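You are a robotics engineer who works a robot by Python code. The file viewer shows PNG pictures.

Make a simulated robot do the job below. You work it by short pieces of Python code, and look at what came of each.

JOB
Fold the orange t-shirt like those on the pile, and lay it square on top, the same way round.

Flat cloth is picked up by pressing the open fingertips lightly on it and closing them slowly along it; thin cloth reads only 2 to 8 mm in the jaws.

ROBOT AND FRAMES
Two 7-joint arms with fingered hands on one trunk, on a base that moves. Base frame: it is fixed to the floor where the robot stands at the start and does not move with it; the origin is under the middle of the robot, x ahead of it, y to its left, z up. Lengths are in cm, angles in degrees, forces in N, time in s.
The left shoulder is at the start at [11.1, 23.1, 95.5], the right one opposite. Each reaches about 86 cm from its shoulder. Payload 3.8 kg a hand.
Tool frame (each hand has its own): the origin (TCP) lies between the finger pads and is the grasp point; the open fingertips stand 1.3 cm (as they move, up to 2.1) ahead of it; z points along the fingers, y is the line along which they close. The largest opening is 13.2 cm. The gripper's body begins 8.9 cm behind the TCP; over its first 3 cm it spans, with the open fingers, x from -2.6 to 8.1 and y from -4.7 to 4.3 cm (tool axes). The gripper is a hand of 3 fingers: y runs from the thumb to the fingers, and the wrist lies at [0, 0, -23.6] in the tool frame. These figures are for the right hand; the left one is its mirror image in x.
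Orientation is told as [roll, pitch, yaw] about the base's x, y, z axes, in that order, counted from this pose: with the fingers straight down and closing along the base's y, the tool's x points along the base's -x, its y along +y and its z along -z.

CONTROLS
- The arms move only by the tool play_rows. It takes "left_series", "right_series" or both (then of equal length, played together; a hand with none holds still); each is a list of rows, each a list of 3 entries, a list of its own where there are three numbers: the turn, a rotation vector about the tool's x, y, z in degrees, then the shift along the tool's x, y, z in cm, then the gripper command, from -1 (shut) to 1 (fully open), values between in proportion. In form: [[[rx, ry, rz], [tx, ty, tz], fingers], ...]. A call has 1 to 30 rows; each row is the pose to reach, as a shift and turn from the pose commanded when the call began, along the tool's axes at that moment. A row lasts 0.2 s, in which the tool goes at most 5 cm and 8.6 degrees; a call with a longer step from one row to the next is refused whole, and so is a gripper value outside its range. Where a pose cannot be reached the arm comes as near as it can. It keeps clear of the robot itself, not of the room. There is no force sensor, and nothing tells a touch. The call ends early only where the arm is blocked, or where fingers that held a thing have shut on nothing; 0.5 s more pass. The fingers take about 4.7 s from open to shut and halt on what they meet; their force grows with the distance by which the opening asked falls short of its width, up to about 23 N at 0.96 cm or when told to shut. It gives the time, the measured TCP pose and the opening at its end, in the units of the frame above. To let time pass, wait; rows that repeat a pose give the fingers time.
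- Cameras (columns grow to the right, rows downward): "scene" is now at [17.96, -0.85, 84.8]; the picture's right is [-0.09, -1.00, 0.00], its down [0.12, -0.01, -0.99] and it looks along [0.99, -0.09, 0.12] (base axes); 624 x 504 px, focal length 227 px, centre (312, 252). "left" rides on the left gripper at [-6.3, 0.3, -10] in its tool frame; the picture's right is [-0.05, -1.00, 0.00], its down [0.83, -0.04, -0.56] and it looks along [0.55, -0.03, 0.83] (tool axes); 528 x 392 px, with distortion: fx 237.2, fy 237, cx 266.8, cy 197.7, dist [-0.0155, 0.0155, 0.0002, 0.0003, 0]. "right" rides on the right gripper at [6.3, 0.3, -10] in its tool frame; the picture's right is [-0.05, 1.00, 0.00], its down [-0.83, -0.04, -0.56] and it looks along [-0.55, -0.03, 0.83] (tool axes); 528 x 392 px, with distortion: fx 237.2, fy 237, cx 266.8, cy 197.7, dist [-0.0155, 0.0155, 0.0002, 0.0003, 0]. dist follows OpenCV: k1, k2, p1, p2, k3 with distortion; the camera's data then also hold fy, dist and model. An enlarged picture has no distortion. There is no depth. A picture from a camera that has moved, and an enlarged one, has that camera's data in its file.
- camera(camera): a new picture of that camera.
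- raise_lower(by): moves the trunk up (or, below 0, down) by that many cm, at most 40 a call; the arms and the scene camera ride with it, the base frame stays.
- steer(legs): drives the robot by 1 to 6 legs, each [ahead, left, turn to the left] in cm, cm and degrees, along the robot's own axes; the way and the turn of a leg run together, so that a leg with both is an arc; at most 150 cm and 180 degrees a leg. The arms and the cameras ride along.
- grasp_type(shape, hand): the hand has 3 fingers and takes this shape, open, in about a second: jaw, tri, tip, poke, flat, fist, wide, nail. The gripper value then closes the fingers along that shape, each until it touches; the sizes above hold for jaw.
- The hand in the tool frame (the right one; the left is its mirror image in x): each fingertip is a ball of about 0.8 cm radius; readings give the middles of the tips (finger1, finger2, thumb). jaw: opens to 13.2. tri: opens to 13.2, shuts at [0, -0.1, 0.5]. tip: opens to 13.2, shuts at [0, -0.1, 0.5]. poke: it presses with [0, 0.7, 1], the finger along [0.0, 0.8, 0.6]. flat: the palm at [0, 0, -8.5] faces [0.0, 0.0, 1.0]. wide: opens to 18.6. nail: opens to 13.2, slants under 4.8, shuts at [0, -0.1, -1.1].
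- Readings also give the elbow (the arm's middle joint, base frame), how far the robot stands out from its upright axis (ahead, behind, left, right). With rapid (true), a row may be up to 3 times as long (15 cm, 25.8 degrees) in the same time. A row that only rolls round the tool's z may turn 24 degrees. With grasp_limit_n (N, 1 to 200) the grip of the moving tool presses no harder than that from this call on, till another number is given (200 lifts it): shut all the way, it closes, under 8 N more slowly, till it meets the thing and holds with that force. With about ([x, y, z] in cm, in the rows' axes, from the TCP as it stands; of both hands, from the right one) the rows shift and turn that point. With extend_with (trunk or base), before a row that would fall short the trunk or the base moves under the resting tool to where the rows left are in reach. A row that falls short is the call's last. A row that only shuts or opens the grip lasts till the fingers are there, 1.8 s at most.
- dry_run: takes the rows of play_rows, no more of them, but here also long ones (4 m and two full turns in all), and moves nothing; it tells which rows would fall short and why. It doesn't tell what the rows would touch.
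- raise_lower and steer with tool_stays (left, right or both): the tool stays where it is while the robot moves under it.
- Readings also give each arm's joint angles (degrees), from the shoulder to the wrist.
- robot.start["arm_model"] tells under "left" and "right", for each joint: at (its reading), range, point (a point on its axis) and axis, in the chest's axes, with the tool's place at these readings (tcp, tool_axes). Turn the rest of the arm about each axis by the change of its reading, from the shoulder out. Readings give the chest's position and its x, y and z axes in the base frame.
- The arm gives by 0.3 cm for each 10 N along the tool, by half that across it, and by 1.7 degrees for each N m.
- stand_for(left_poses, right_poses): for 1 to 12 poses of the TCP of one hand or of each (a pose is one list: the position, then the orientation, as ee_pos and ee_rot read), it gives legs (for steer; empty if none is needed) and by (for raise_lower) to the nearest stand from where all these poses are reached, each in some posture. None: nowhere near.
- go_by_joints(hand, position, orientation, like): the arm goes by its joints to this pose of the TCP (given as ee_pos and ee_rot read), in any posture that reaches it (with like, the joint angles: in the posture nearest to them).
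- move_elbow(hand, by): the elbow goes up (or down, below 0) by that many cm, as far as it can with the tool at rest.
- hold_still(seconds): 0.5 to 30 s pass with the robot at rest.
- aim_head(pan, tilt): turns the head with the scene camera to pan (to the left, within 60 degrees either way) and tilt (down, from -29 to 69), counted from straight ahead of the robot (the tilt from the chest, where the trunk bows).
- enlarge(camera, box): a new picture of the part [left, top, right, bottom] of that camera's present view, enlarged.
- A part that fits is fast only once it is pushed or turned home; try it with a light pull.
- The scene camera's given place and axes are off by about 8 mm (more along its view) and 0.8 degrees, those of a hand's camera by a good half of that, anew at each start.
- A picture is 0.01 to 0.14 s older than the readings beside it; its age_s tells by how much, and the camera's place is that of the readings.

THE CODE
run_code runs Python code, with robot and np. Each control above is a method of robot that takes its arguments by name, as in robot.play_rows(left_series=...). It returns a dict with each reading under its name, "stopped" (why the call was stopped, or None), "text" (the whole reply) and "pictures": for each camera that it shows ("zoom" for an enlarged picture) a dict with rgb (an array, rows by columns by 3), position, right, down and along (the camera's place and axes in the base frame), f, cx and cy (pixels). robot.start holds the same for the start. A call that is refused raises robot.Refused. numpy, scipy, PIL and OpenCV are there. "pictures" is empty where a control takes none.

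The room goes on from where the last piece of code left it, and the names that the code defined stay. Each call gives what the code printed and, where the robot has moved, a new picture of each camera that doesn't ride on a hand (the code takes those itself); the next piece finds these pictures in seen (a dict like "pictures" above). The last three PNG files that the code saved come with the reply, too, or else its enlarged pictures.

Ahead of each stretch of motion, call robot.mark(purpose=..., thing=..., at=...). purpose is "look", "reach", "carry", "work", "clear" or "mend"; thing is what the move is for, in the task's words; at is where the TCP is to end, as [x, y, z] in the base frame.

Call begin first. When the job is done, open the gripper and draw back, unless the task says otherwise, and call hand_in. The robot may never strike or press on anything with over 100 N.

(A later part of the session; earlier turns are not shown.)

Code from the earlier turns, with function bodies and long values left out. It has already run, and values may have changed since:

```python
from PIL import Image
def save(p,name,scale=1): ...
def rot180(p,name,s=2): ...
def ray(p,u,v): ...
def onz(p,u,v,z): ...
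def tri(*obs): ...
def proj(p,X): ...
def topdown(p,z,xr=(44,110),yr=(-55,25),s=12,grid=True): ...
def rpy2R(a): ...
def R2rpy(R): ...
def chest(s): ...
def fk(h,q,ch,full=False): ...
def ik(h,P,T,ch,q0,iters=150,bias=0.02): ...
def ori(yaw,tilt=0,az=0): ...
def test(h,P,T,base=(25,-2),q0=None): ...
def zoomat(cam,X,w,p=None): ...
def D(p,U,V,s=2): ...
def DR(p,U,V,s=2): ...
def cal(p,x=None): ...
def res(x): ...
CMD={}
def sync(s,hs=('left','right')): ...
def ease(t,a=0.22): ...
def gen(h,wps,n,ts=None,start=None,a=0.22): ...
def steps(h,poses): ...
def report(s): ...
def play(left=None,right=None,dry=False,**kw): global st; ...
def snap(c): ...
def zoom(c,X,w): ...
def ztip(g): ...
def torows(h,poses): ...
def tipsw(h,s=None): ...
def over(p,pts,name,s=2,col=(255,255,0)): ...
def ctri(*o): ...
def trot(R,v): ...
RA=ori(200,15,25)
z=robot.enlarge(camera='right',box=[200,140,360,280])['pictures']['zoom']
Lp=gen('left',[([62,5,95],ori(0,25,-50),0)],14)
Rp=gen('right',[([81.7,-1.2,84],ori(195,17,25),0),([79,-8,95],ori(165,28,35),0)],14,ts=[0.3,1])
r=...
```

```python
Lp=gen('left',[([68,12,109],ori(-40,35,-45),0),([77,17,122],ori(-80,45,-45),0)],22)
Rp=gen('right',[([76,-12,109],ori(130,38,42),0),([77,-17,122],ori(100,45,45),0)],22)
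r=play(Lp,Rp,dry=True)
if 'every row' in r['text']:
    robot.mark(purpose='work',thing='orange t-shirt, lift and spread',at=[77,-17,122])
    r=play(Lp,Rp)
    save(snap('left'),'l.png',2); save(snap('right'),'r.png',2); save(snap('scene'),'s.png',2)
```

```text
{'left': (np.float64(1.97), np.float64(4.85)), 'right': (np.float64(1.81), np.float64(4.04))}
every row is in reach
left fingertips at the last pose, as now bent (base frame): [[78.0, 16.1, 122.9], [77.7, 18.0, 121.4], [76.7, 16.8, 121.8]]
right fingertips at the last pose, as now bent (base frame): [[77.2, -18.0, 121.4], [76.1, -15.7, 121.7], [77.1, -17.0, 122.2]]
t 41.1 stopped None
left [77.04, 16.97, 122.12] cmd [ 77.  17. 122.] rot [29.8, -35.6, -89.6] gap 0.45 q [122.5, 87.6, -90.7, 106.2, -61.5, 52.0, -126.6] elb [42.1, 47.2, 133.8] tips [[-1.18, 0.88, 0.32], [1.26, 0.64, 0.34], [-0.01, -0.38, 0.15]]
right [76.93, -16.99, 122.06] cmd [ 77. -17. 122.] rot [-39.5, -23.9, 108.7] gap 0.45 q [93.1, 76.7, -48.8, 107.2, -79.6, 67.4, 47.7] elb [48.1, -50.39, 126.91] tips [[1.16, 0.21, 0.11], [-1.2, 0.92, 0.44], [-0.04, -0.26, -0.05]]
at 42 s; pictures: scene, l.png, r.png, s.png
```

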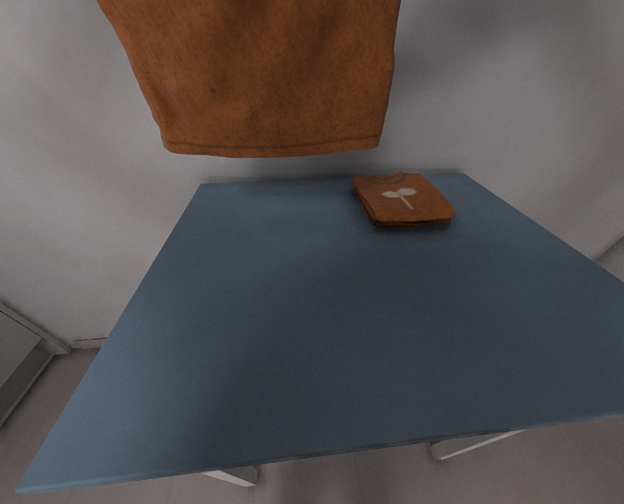

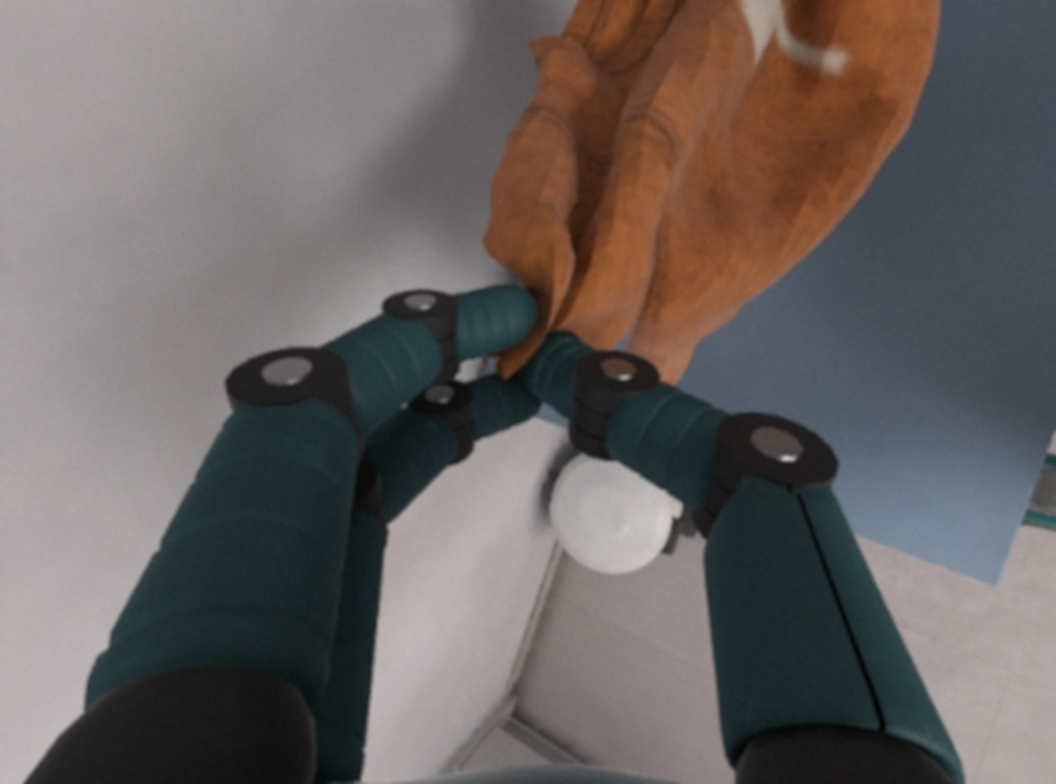

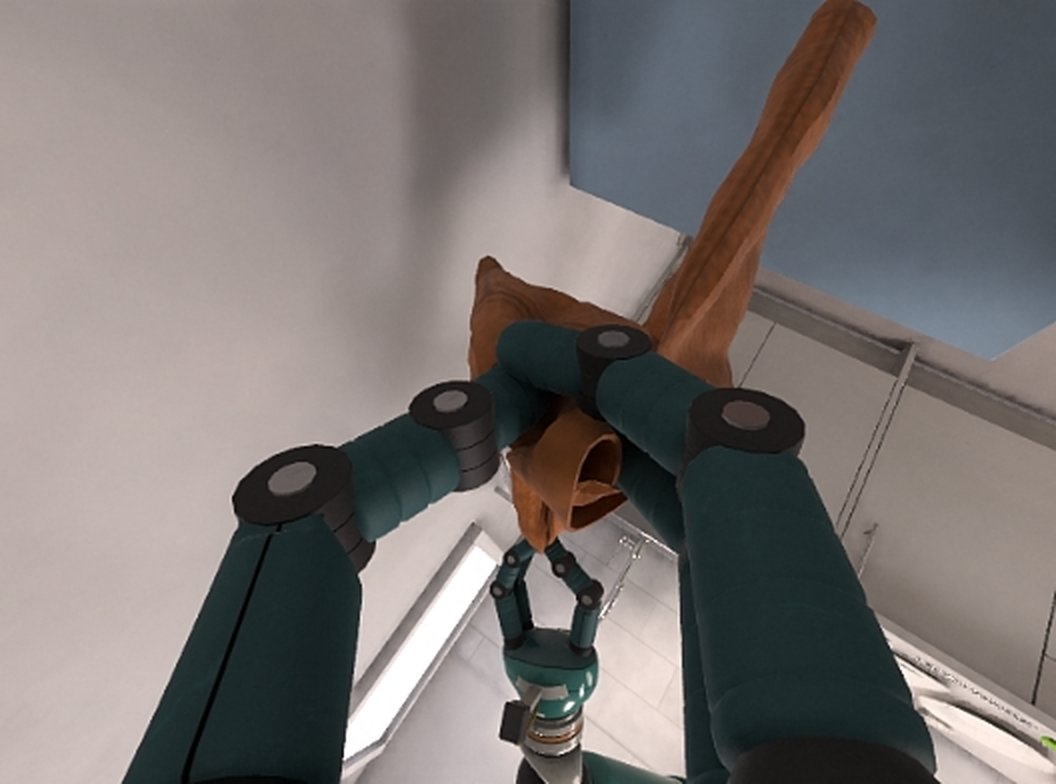

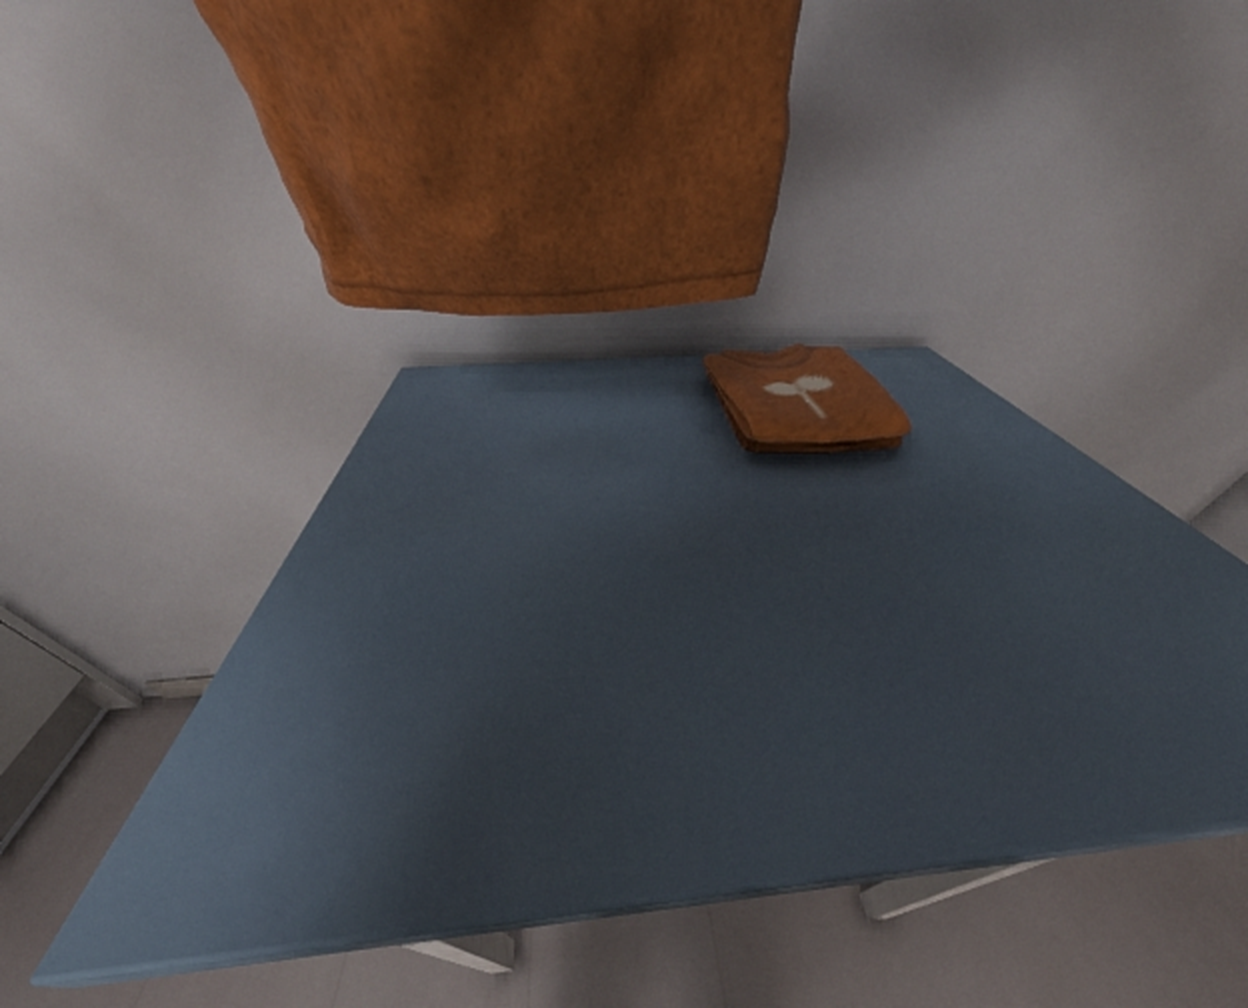

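```python
robot.mark(purpose='look',thing='orange t-shirt')
r=robot.aim_head(pan=0,tilt=12); st=r
ps6=snap('scene'); save(ps6,'s.png',2)
def onx(p,u,v,x):
    o,d=ray(cal(p),u,v); return o+d*(x-o[0])/d[0]
```

```text
at 43 s; pictures: scene, s.png
```

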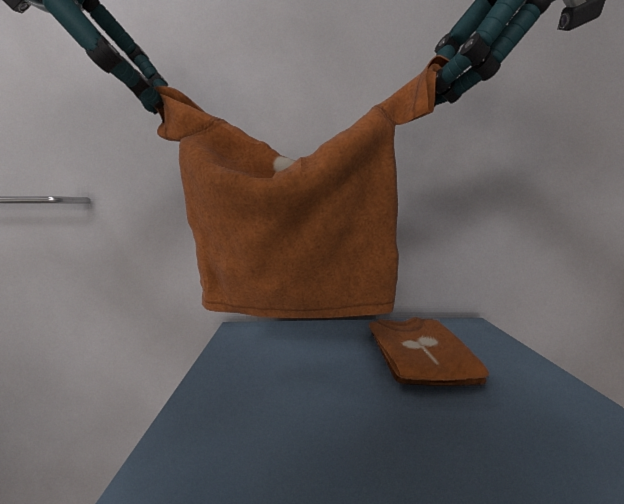

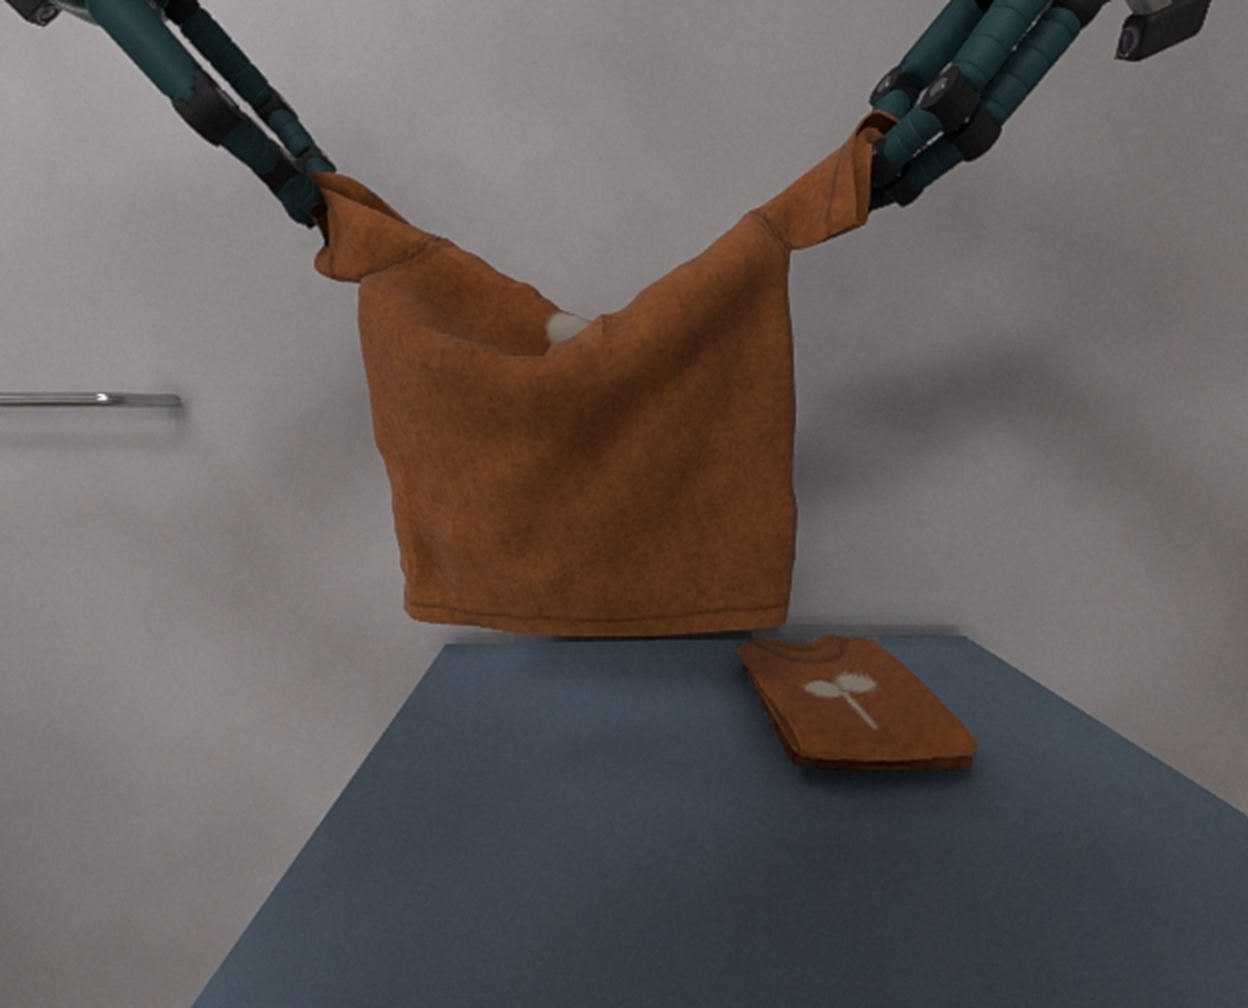

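```python
for n,(u,v) in dict(Lh=(322,190),Rh=(875,150),sag=(590,318),hemL=(405,615),hemR=(788,622),hemM=(600,635),pitL=(362,283),pitR=(790,250)).items():
    print(n,onx(ps6,u/2,v/2,77).round(1))
print(proj(cal(ps6),[[77,17,122],[77,-17,122]])[0]*2)
z=zoom('scene',[77,0,112],40); save(z,'zs.png',2)
z=zoom('left',[78,4,114],22); save(z,'zl.png',2)
```

```text
Lh [ 77.   15.6 121.8]
Rh [ 77.  -17.4 123.9]
sag [ 77.   -0.3 114.5]
hemL [77.  13.5 94.3]
hemR [ 77.  -14.3  93.6]
hemM [77.  -0.6 92.6]
pitL [ 77.   13.9 116.6]
pitR [ 77.  -12.7 118.4]
[[298.70741299 185.54934507]
 [865.16742382 185.22134069]]
at 43 s; pictures: zs.png, zl.png
```

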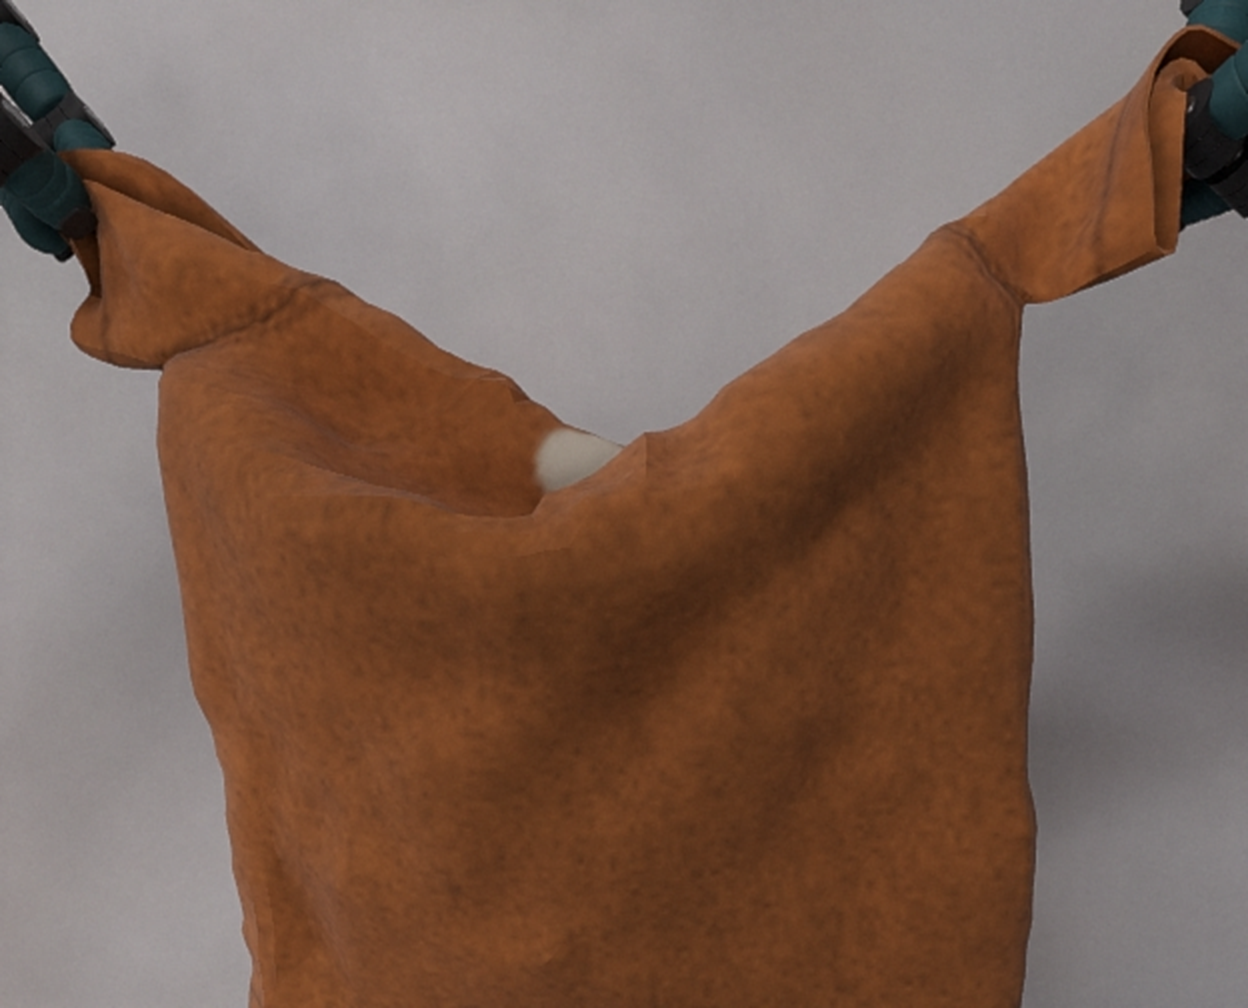

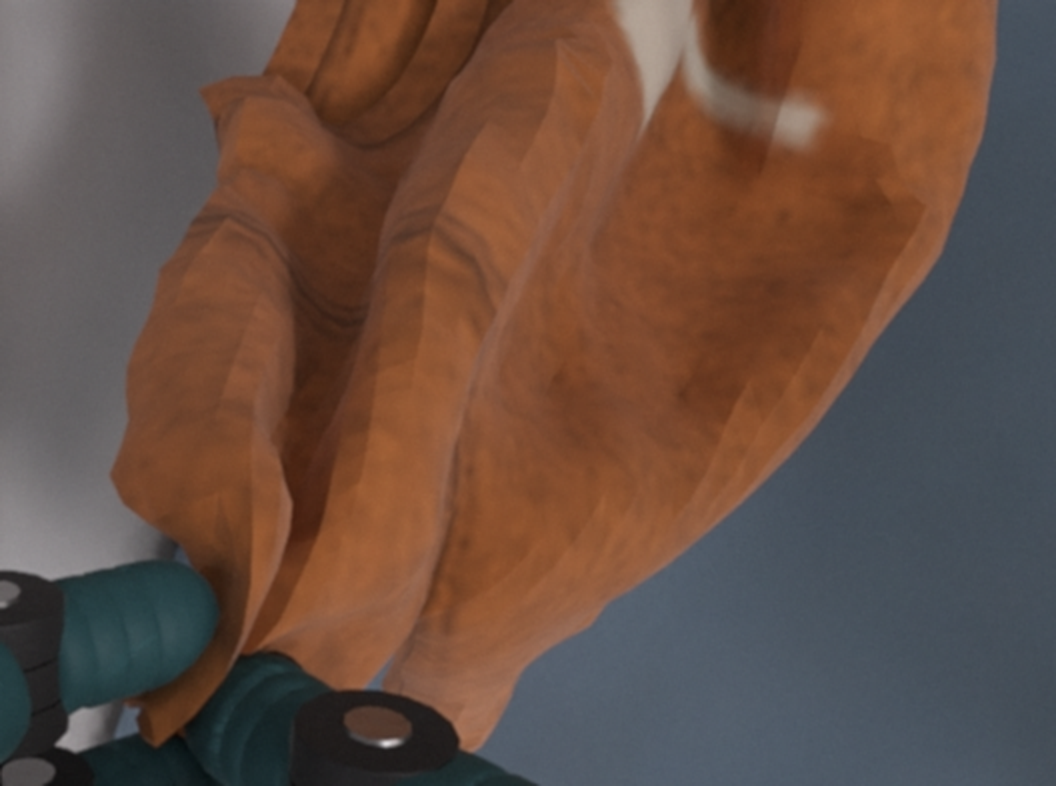

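```python
Lp=gen('left',[([92,17.6,110],ori(-80,45,-40),0)],14)
Rp=gen('right',[([92,-19.6,110],ori(100,45,40),0)],14)
r=play(Lp,Rp,dry=True)
if 'every row' in r['text']:
    robot.mark(purpose='work',thing='orange t-shirt, spread out flat',at=[92,-19.6,110])
    r=play(Lp,Rp)
    save(snap('left'),'l.png',2); save(snap('right'),'r.png',2); zs7=zoom('scene',[92,-1,98],60); save(zs7,'s.png',2)
```

```text
{'left': (np.float64(1.76), np.float64(0.35)), 'right': (np.float64(1.78), np.float64(0.35))}
every row is in reach
left fingertips at the last pose, as now bent (base frame): [[93.0, 16.7, 110.9], [92.7, 18.7, 109.5], [91.7, 17.5, 109.8]]
right fingertips at the last pose, as now bent (base frame): [[92.2, -20.6, 109.4], [91.1, -18.3, 109.6], [92.1, -19.6, 110.2]]
t 46.5 stopped None
left [92.02, 17.57, 110.12] cmd [ 92.   17.6 110. ] rot [32.7, -32.9, -89.9] gap 0.45 q [107.3, 67.3, -94.7, 78.8, -60.3, 39.7, -144.3] elb [52.31, 41.3, 128.98] tips [[-1.18, 0.88, 0.32], [1.26, 0.64, 0.34], [-0.01, -0.38, 0.15]]
right [91.98, -19.53, 109.96] cmd [ 92.  -19.6 110. ] rot [-40.9, -21.0, 107.8] gap 0.45 q [85.7, 61.0, -56.6, 79.4, -87.2, 56.8, 26.4] elb [54.2, -45.51, 120.61] tips [[1.16, 0.21, 0.11], [-1.2, 0.92, 0.44], [-0.04, -0.26, -0.05]]
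at 47 s; pictures: scene, l.png, r.png, s.png
```

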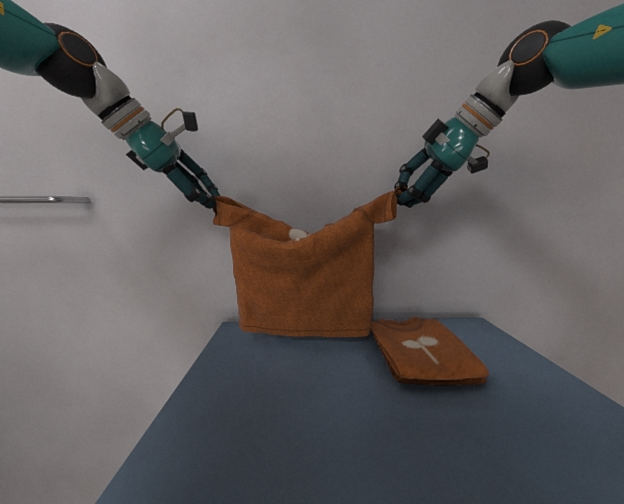

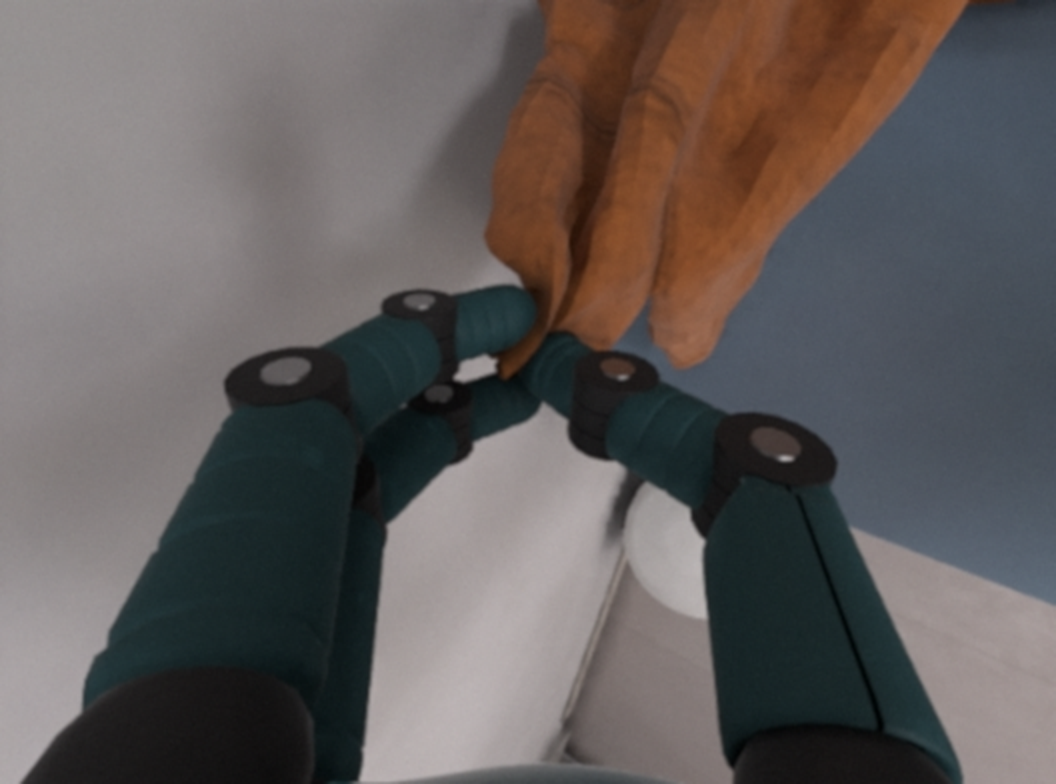

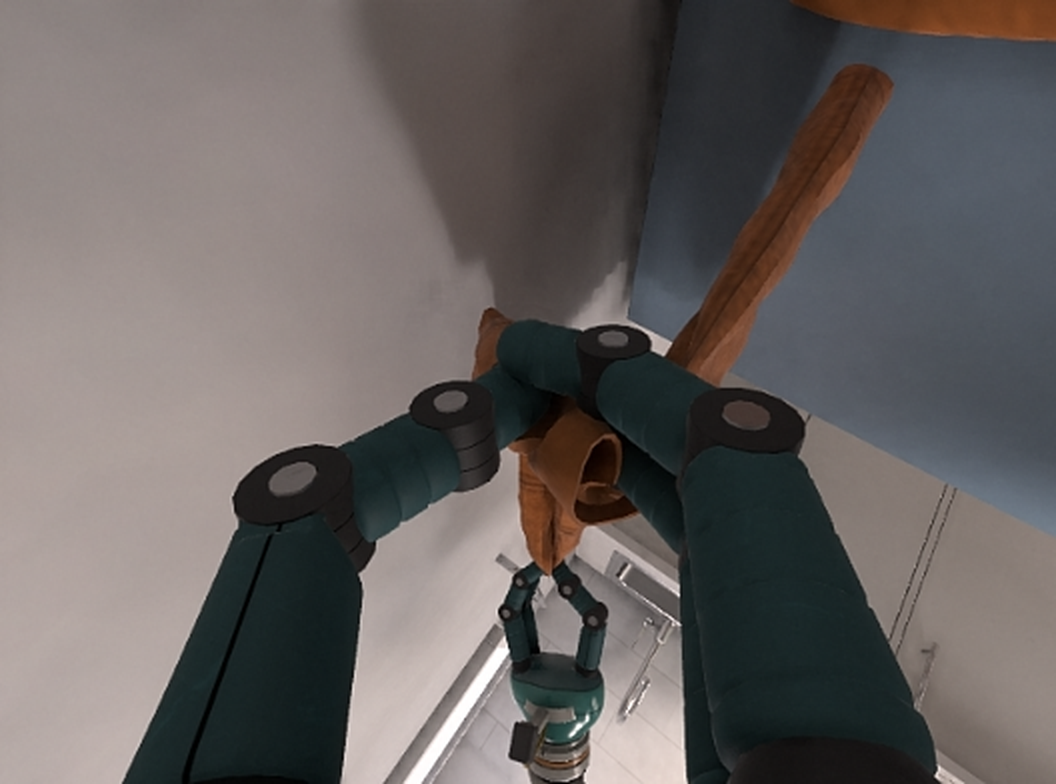

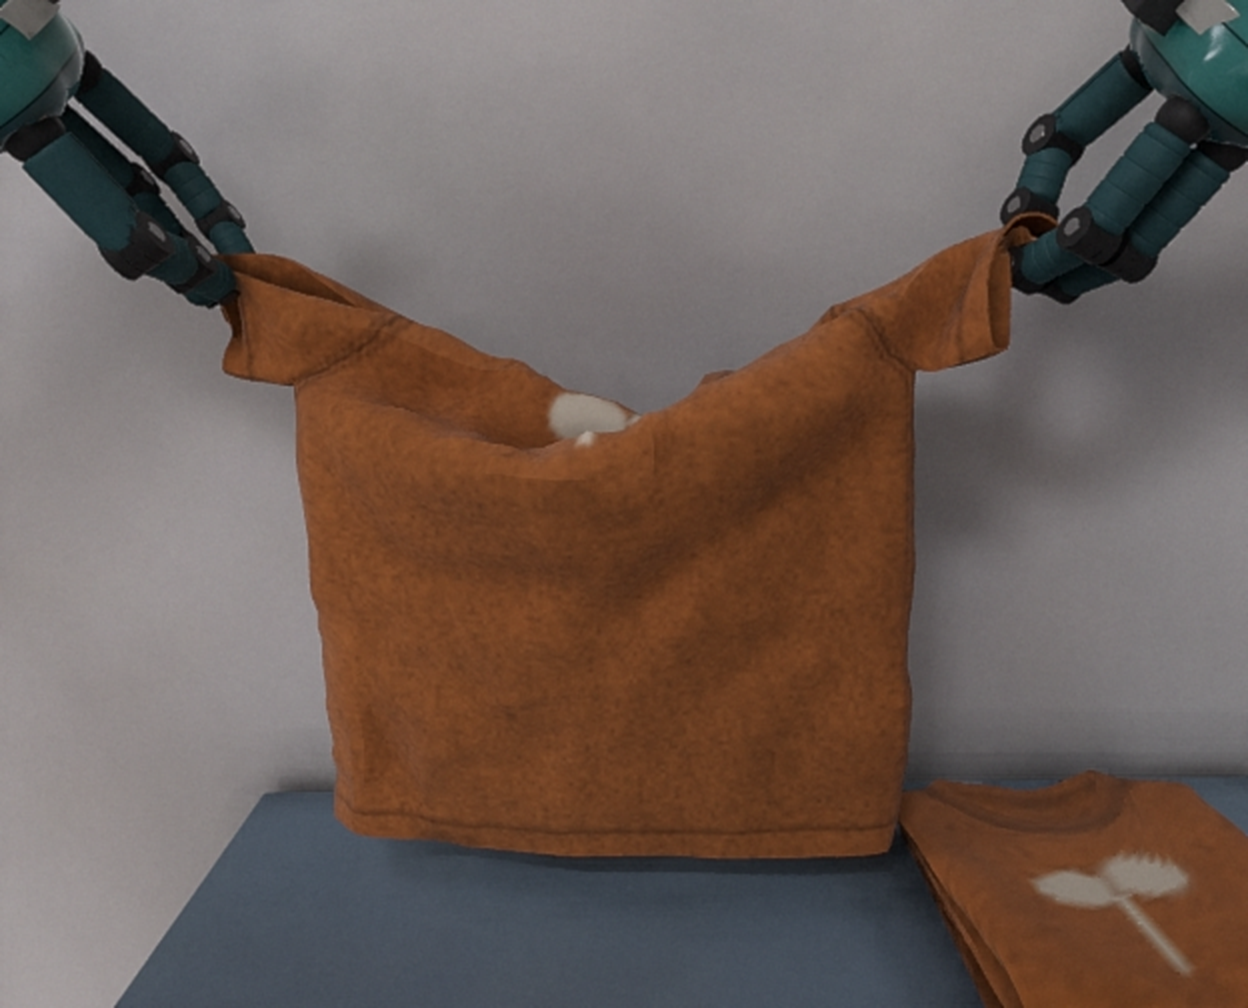

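```python
pts={}
for n,(u,v) in dict(Lh=(228,262),Rh=(1015,245),sag=(640,418),hemL=(337,825),hemR=(893,850),hemM=(620,856),pitL=(296,384),pitR=(915,370)).items():
    pts[n]=onx(zs7,u/2,v/2,91.5); print(n,pts[n].round(1))
print(np.linalg.norm(pts['Lh']-pts['sag'])+np.linalg.norm(pts['Rh']-pts['sag']))
pr7=snap('right'); print(ctri(D(zs7,893,850),D(pr7,880,75)))
```

```text
Lh [ 91.5  16.4 110.1]
Rh [ 91.5 -19.1 110.7]
sag [ 91.5  -2.1 102.9]
hemL [91.5 13.4 82.2]
hemR [ 91.5 -15.   80.5]
hemM [91.5 -1.  80.3]
pitL [ 91.5  13.7 104.6]
pitR [ 91.5 -14.9 105.1]
38.46963507864447
(array([ 89.77, -15.02,  81.28]), [0.56, 0.56])
at 48 s; pictures: none, as the robot has not moved
```

```python
path=[(92.5,108.5,0.6),(90.5,105,1),(78,92.5,1),(67,83.8,1),(62,81,1)]
Lp=gen('left',[([x,17.6+1.8*k,z],ori(-80,45+2*i,-40),0) for i,(x,z,k) in enumerate(path)],28,a=0.15)
Rp=gen('right',[([x,-19.6-0.6*k,z],ori(100,45+2*i,40),0) for i,(x,z,k) in enumerate(path)],28,a=0.15)
r=play(Lp,Rp,dry=True)
if 'every row' in r['text']:
    robot.mark(purpose='work',thing='orange t-shirt, lay face down',at=[62,-20.2,81])
    r=robot.aim_head(pan=0,tilt=50)
    r=play(Lp,Rp)
    save(snap('left'),'l.png',2); save(snap('right'),'r.png',2); ps8=snap('scene'); save(ps8,'s.png',2)
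```

```text
{'left': (np.float64(1.96), np.float64(1.05)), 'right': (np.float64(1.92), np.float64(1.09))}
every row is in reach
left fingertips at the last pose, as now bent (base frame): [[62.9, 18.6, 82.0], [62.7, 20.4, 80.5], [61.7, 19.2, 80.8]]
right fingertips at the last pose, as now bent (base frame): [[62.3, -21.1, 80.4], [61.2, -18.9, 80.7], [62.1, -20.2, 81.2]]
t 55.6 stopped None
left [62.02, 19.42, 81.07] cmd [62.  19.4 81. ] rot [40.5, -37.4, -94.4] gap 0.42 q [7.9, 74.4, -39.9, 129.5, -162.1, 22.4, -92.0] elb [29.7, 52.61, 106.7] tips [[-1.18, 0.88, 0.32], [1.26, 0.64, 0.34], [-0.01, -0.38, 0.15]]
right [61.93, -20.13, 81.04] cmd [ 62.  -20.2  81. ] rot [-48.9, -23.4, 110.9] gap 0.45 q [5.4, 63.9, -34.8, 131.2, -156.4, 31.7, 56.2] elb [28.51, -54.5, 101.51] tips [[1.16, 0.21, 0.11], [-1.2, 0.92, 0.44], [-0.04, -0.26, -0.05]]
at 56 s; pictures: scene, l.png, r.png, s.png
```

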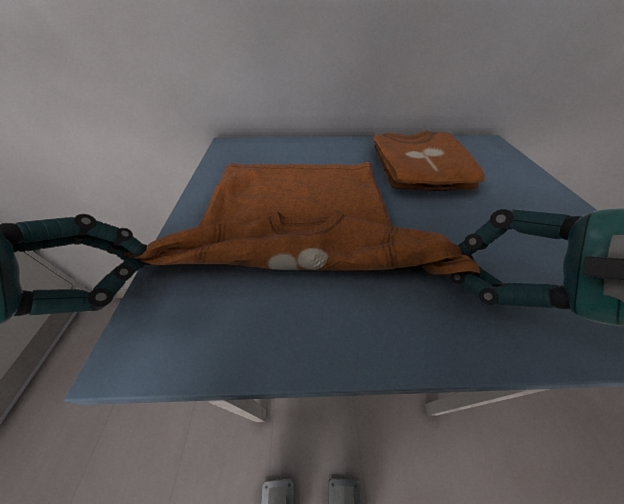

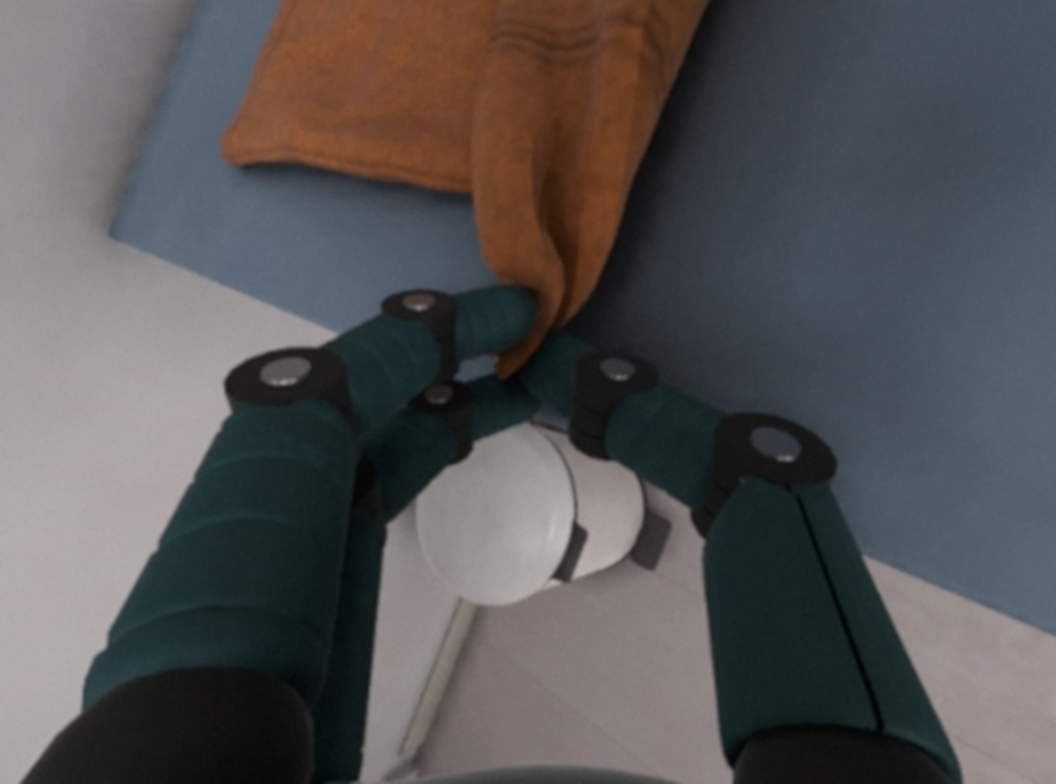

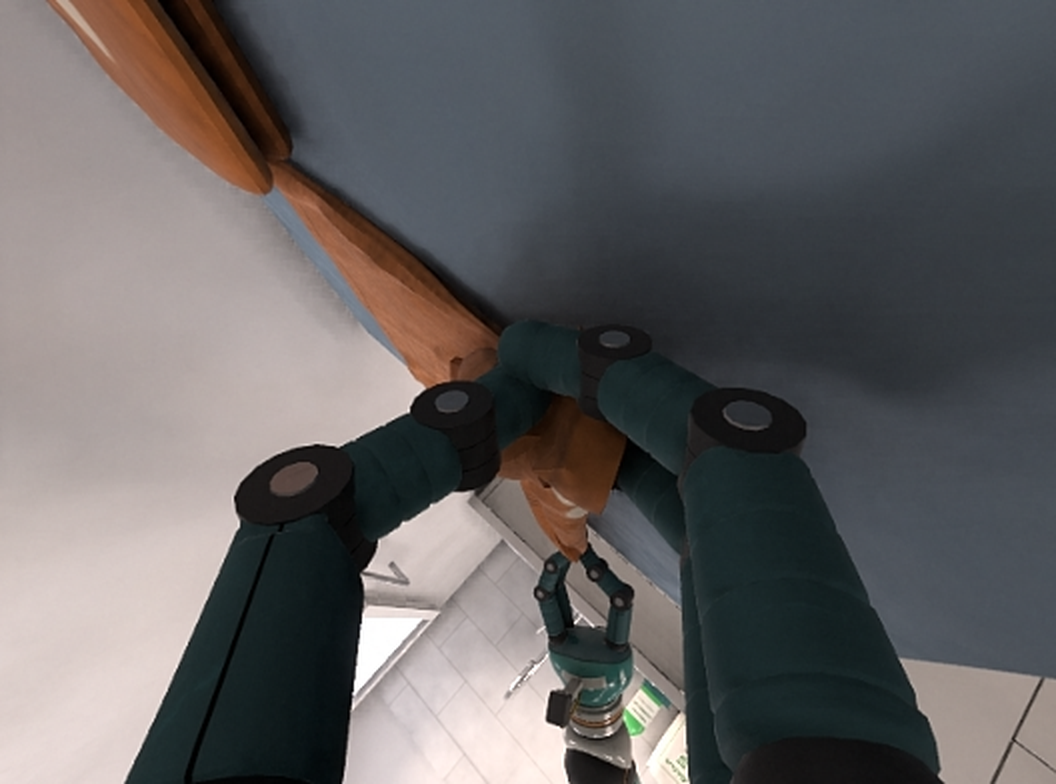

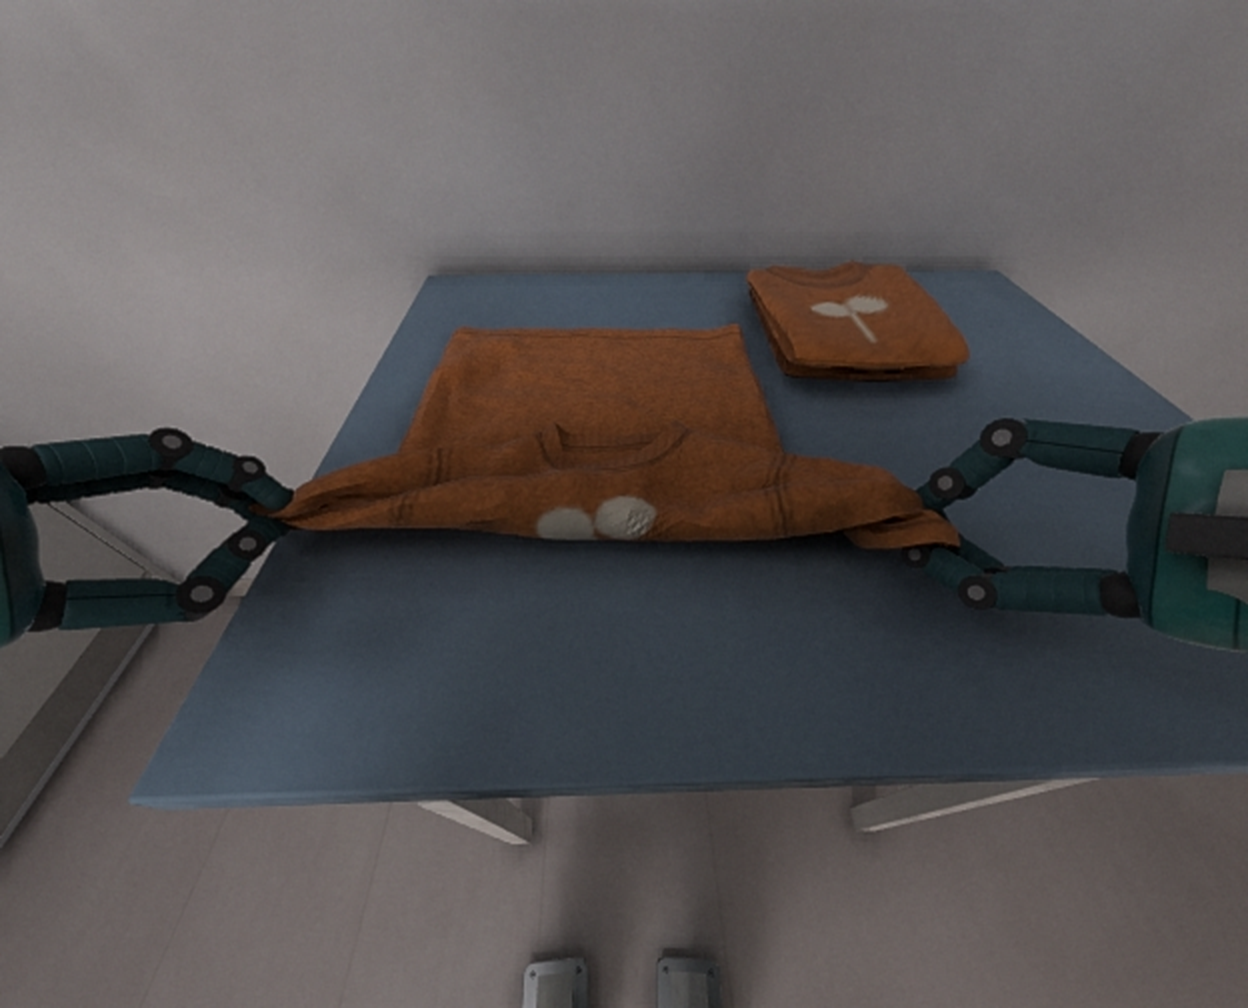

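```python
z8=zoom('scene',[68,0,79],46); save(z8,'zs.png',2)
Image.fromarray(topdown(cal(z8),78.6,xr=(46,96),yr=(-28,26),s=20)).save('t1.png')
z8b=zoom('scene',[66,0,80],24); save(z8b,'zs2.png',2)
```

```text
at 56 s; pictures: zs.png, t1.png, zs2.png
```

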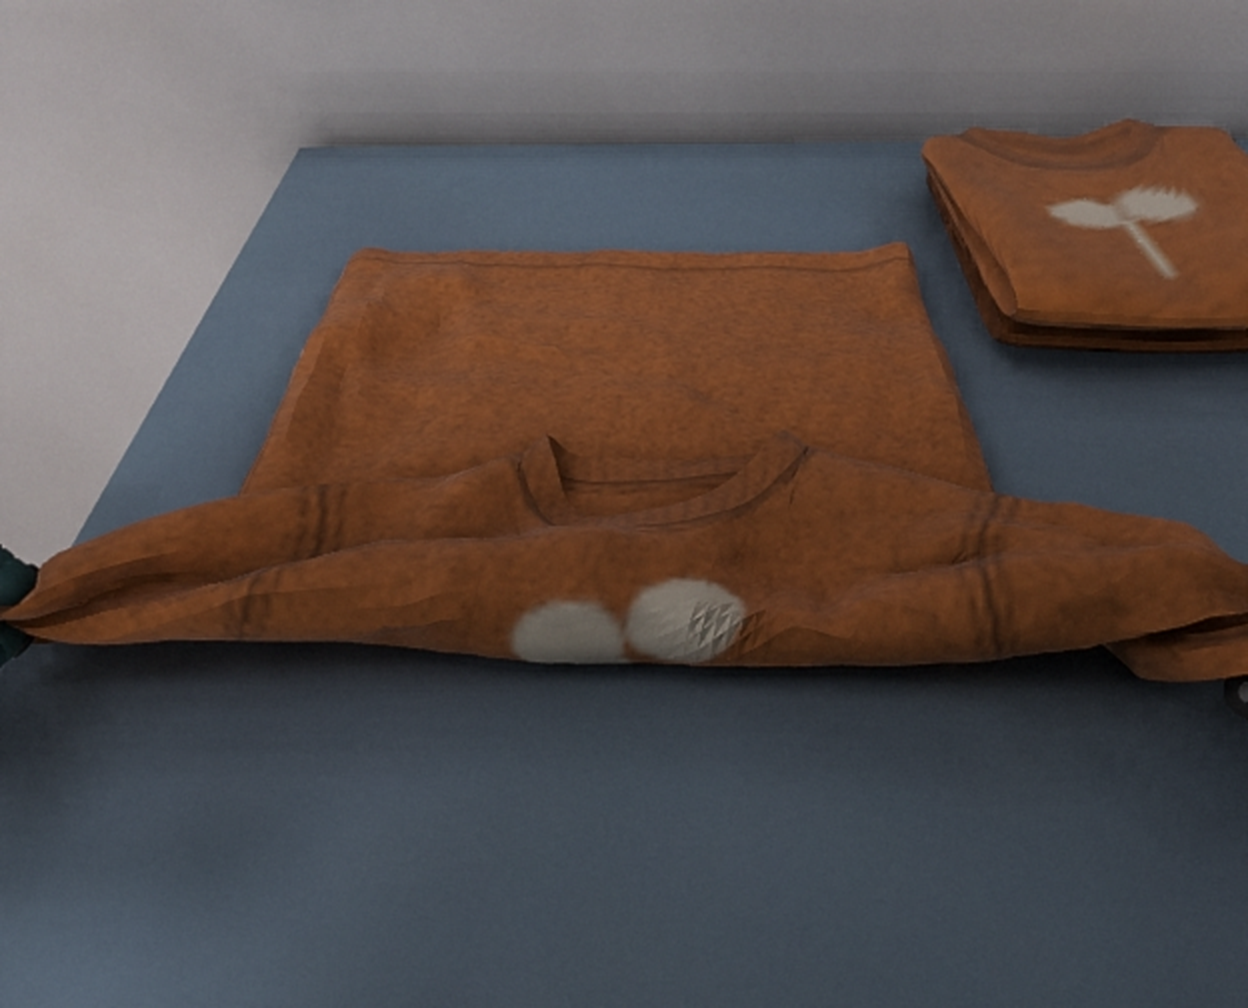

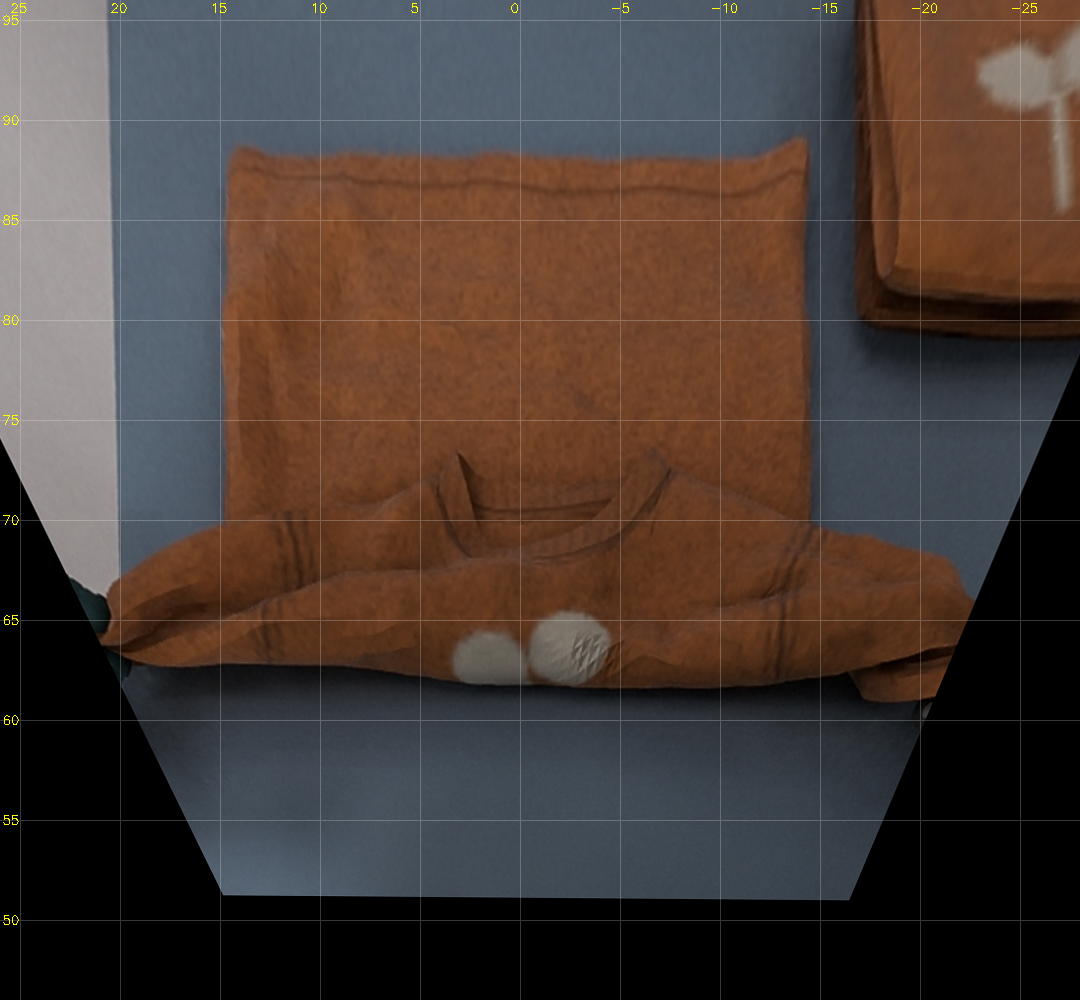

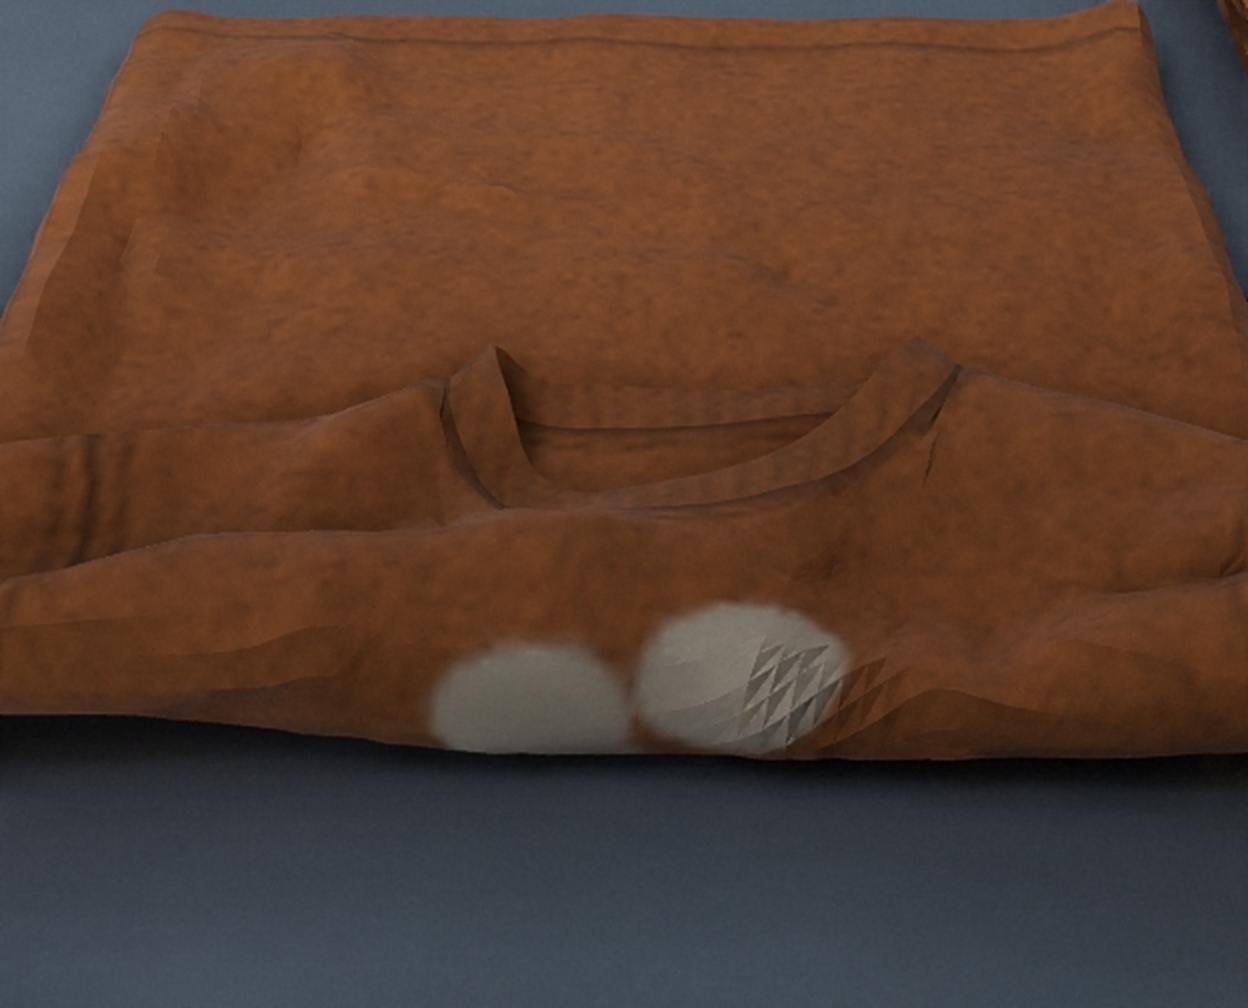

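```python
def hold(h,gs): return [(CMD[h][0],CMD[h][1],g) for g in gs]
def after(seq): return seq[-1]
gs=[0.8,1.6,2.4,3.0,3.6]
Lp=hold('left',gs); Rp=hold('right',gs)
Lp+=gen('left',[([60.5,21.8,83.5],ori(-82,50,-42),4.2),([62,19,89],ori(-86,32,-60),4.4),([66,12.5,88],ori(-90,12,-90),4.4)],20,start=Lp[-1])
Rp+=gen('right',[([61,-23.5,82.7],ori(98,50,42),4.2),([62,-21,89],ori(94,32,60),4.4),([66,-12.5,88],ori(90,12,90),4.4)],20,start=Rp[-1])
r=play(Lp,Rp,dry=True)
if 'every row' in r['text']:
    robot.mark(purpose='reach',thing='orange t-shirt, shoulders',at=[66,-12.5,88])
    r=play(Lp,Rp)
    pl9=snap('left');pr9=snap('right');z9=zoom('scene',[68,0,79],46)
    save(pl9,'l.png',2); save(pr9,'r.png',2); save(z9,'s.png',2)
```

```text
{'left': (np.float64(1.27), np.float64(3.76)), 'right': (np.float64(1.63), np.float64(3.83))}
every row is in reach
left fingertips at the last pose, as now bent (base frame): [[66.9, 11.3, 87.9], [66.6, 13.6, 87.5], [65.6, 12.5, 88.0]]
right fingertips at the last pose, as now bent (base frame): [[65.8, -13.6, 87.7], [65.1, -11.2, 87.9], [66.2, -12.5, 88.1]]
t 62.3 stopped None
left [65.99, 12.47, 88.09] cmd [66.  12.5 88. ] rot [-0.2, -12.0, -90.0] gap 4.17 q [64.4, 58.8, -57.1, 114.1, -98.0, 80.8, -114.4] elb [51.31, 43.39, 111.02] tips [[-1.21, 2.88, 0.59], [1.21, 3.0, 0.43], [-0.01, -3.02, 0.42]]
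right [65.93, -12.46, 88.05] cmd [ 66.  -12.5  88. ] rot [-0.2, -12.0, 90.3] gap 4.11 q [61.8, 49.1, -51.4, 112.7, -103.8, 88.2, 69.2] elb [52.79, -44.0, 107.2] tips [[1.18, 2.89, 0.51], [-1.15, 3.05, 0.55], [-0.06, -3.18, 0.53]]
at 62 s; pictures: scene, l.png, r.png, s.png
```

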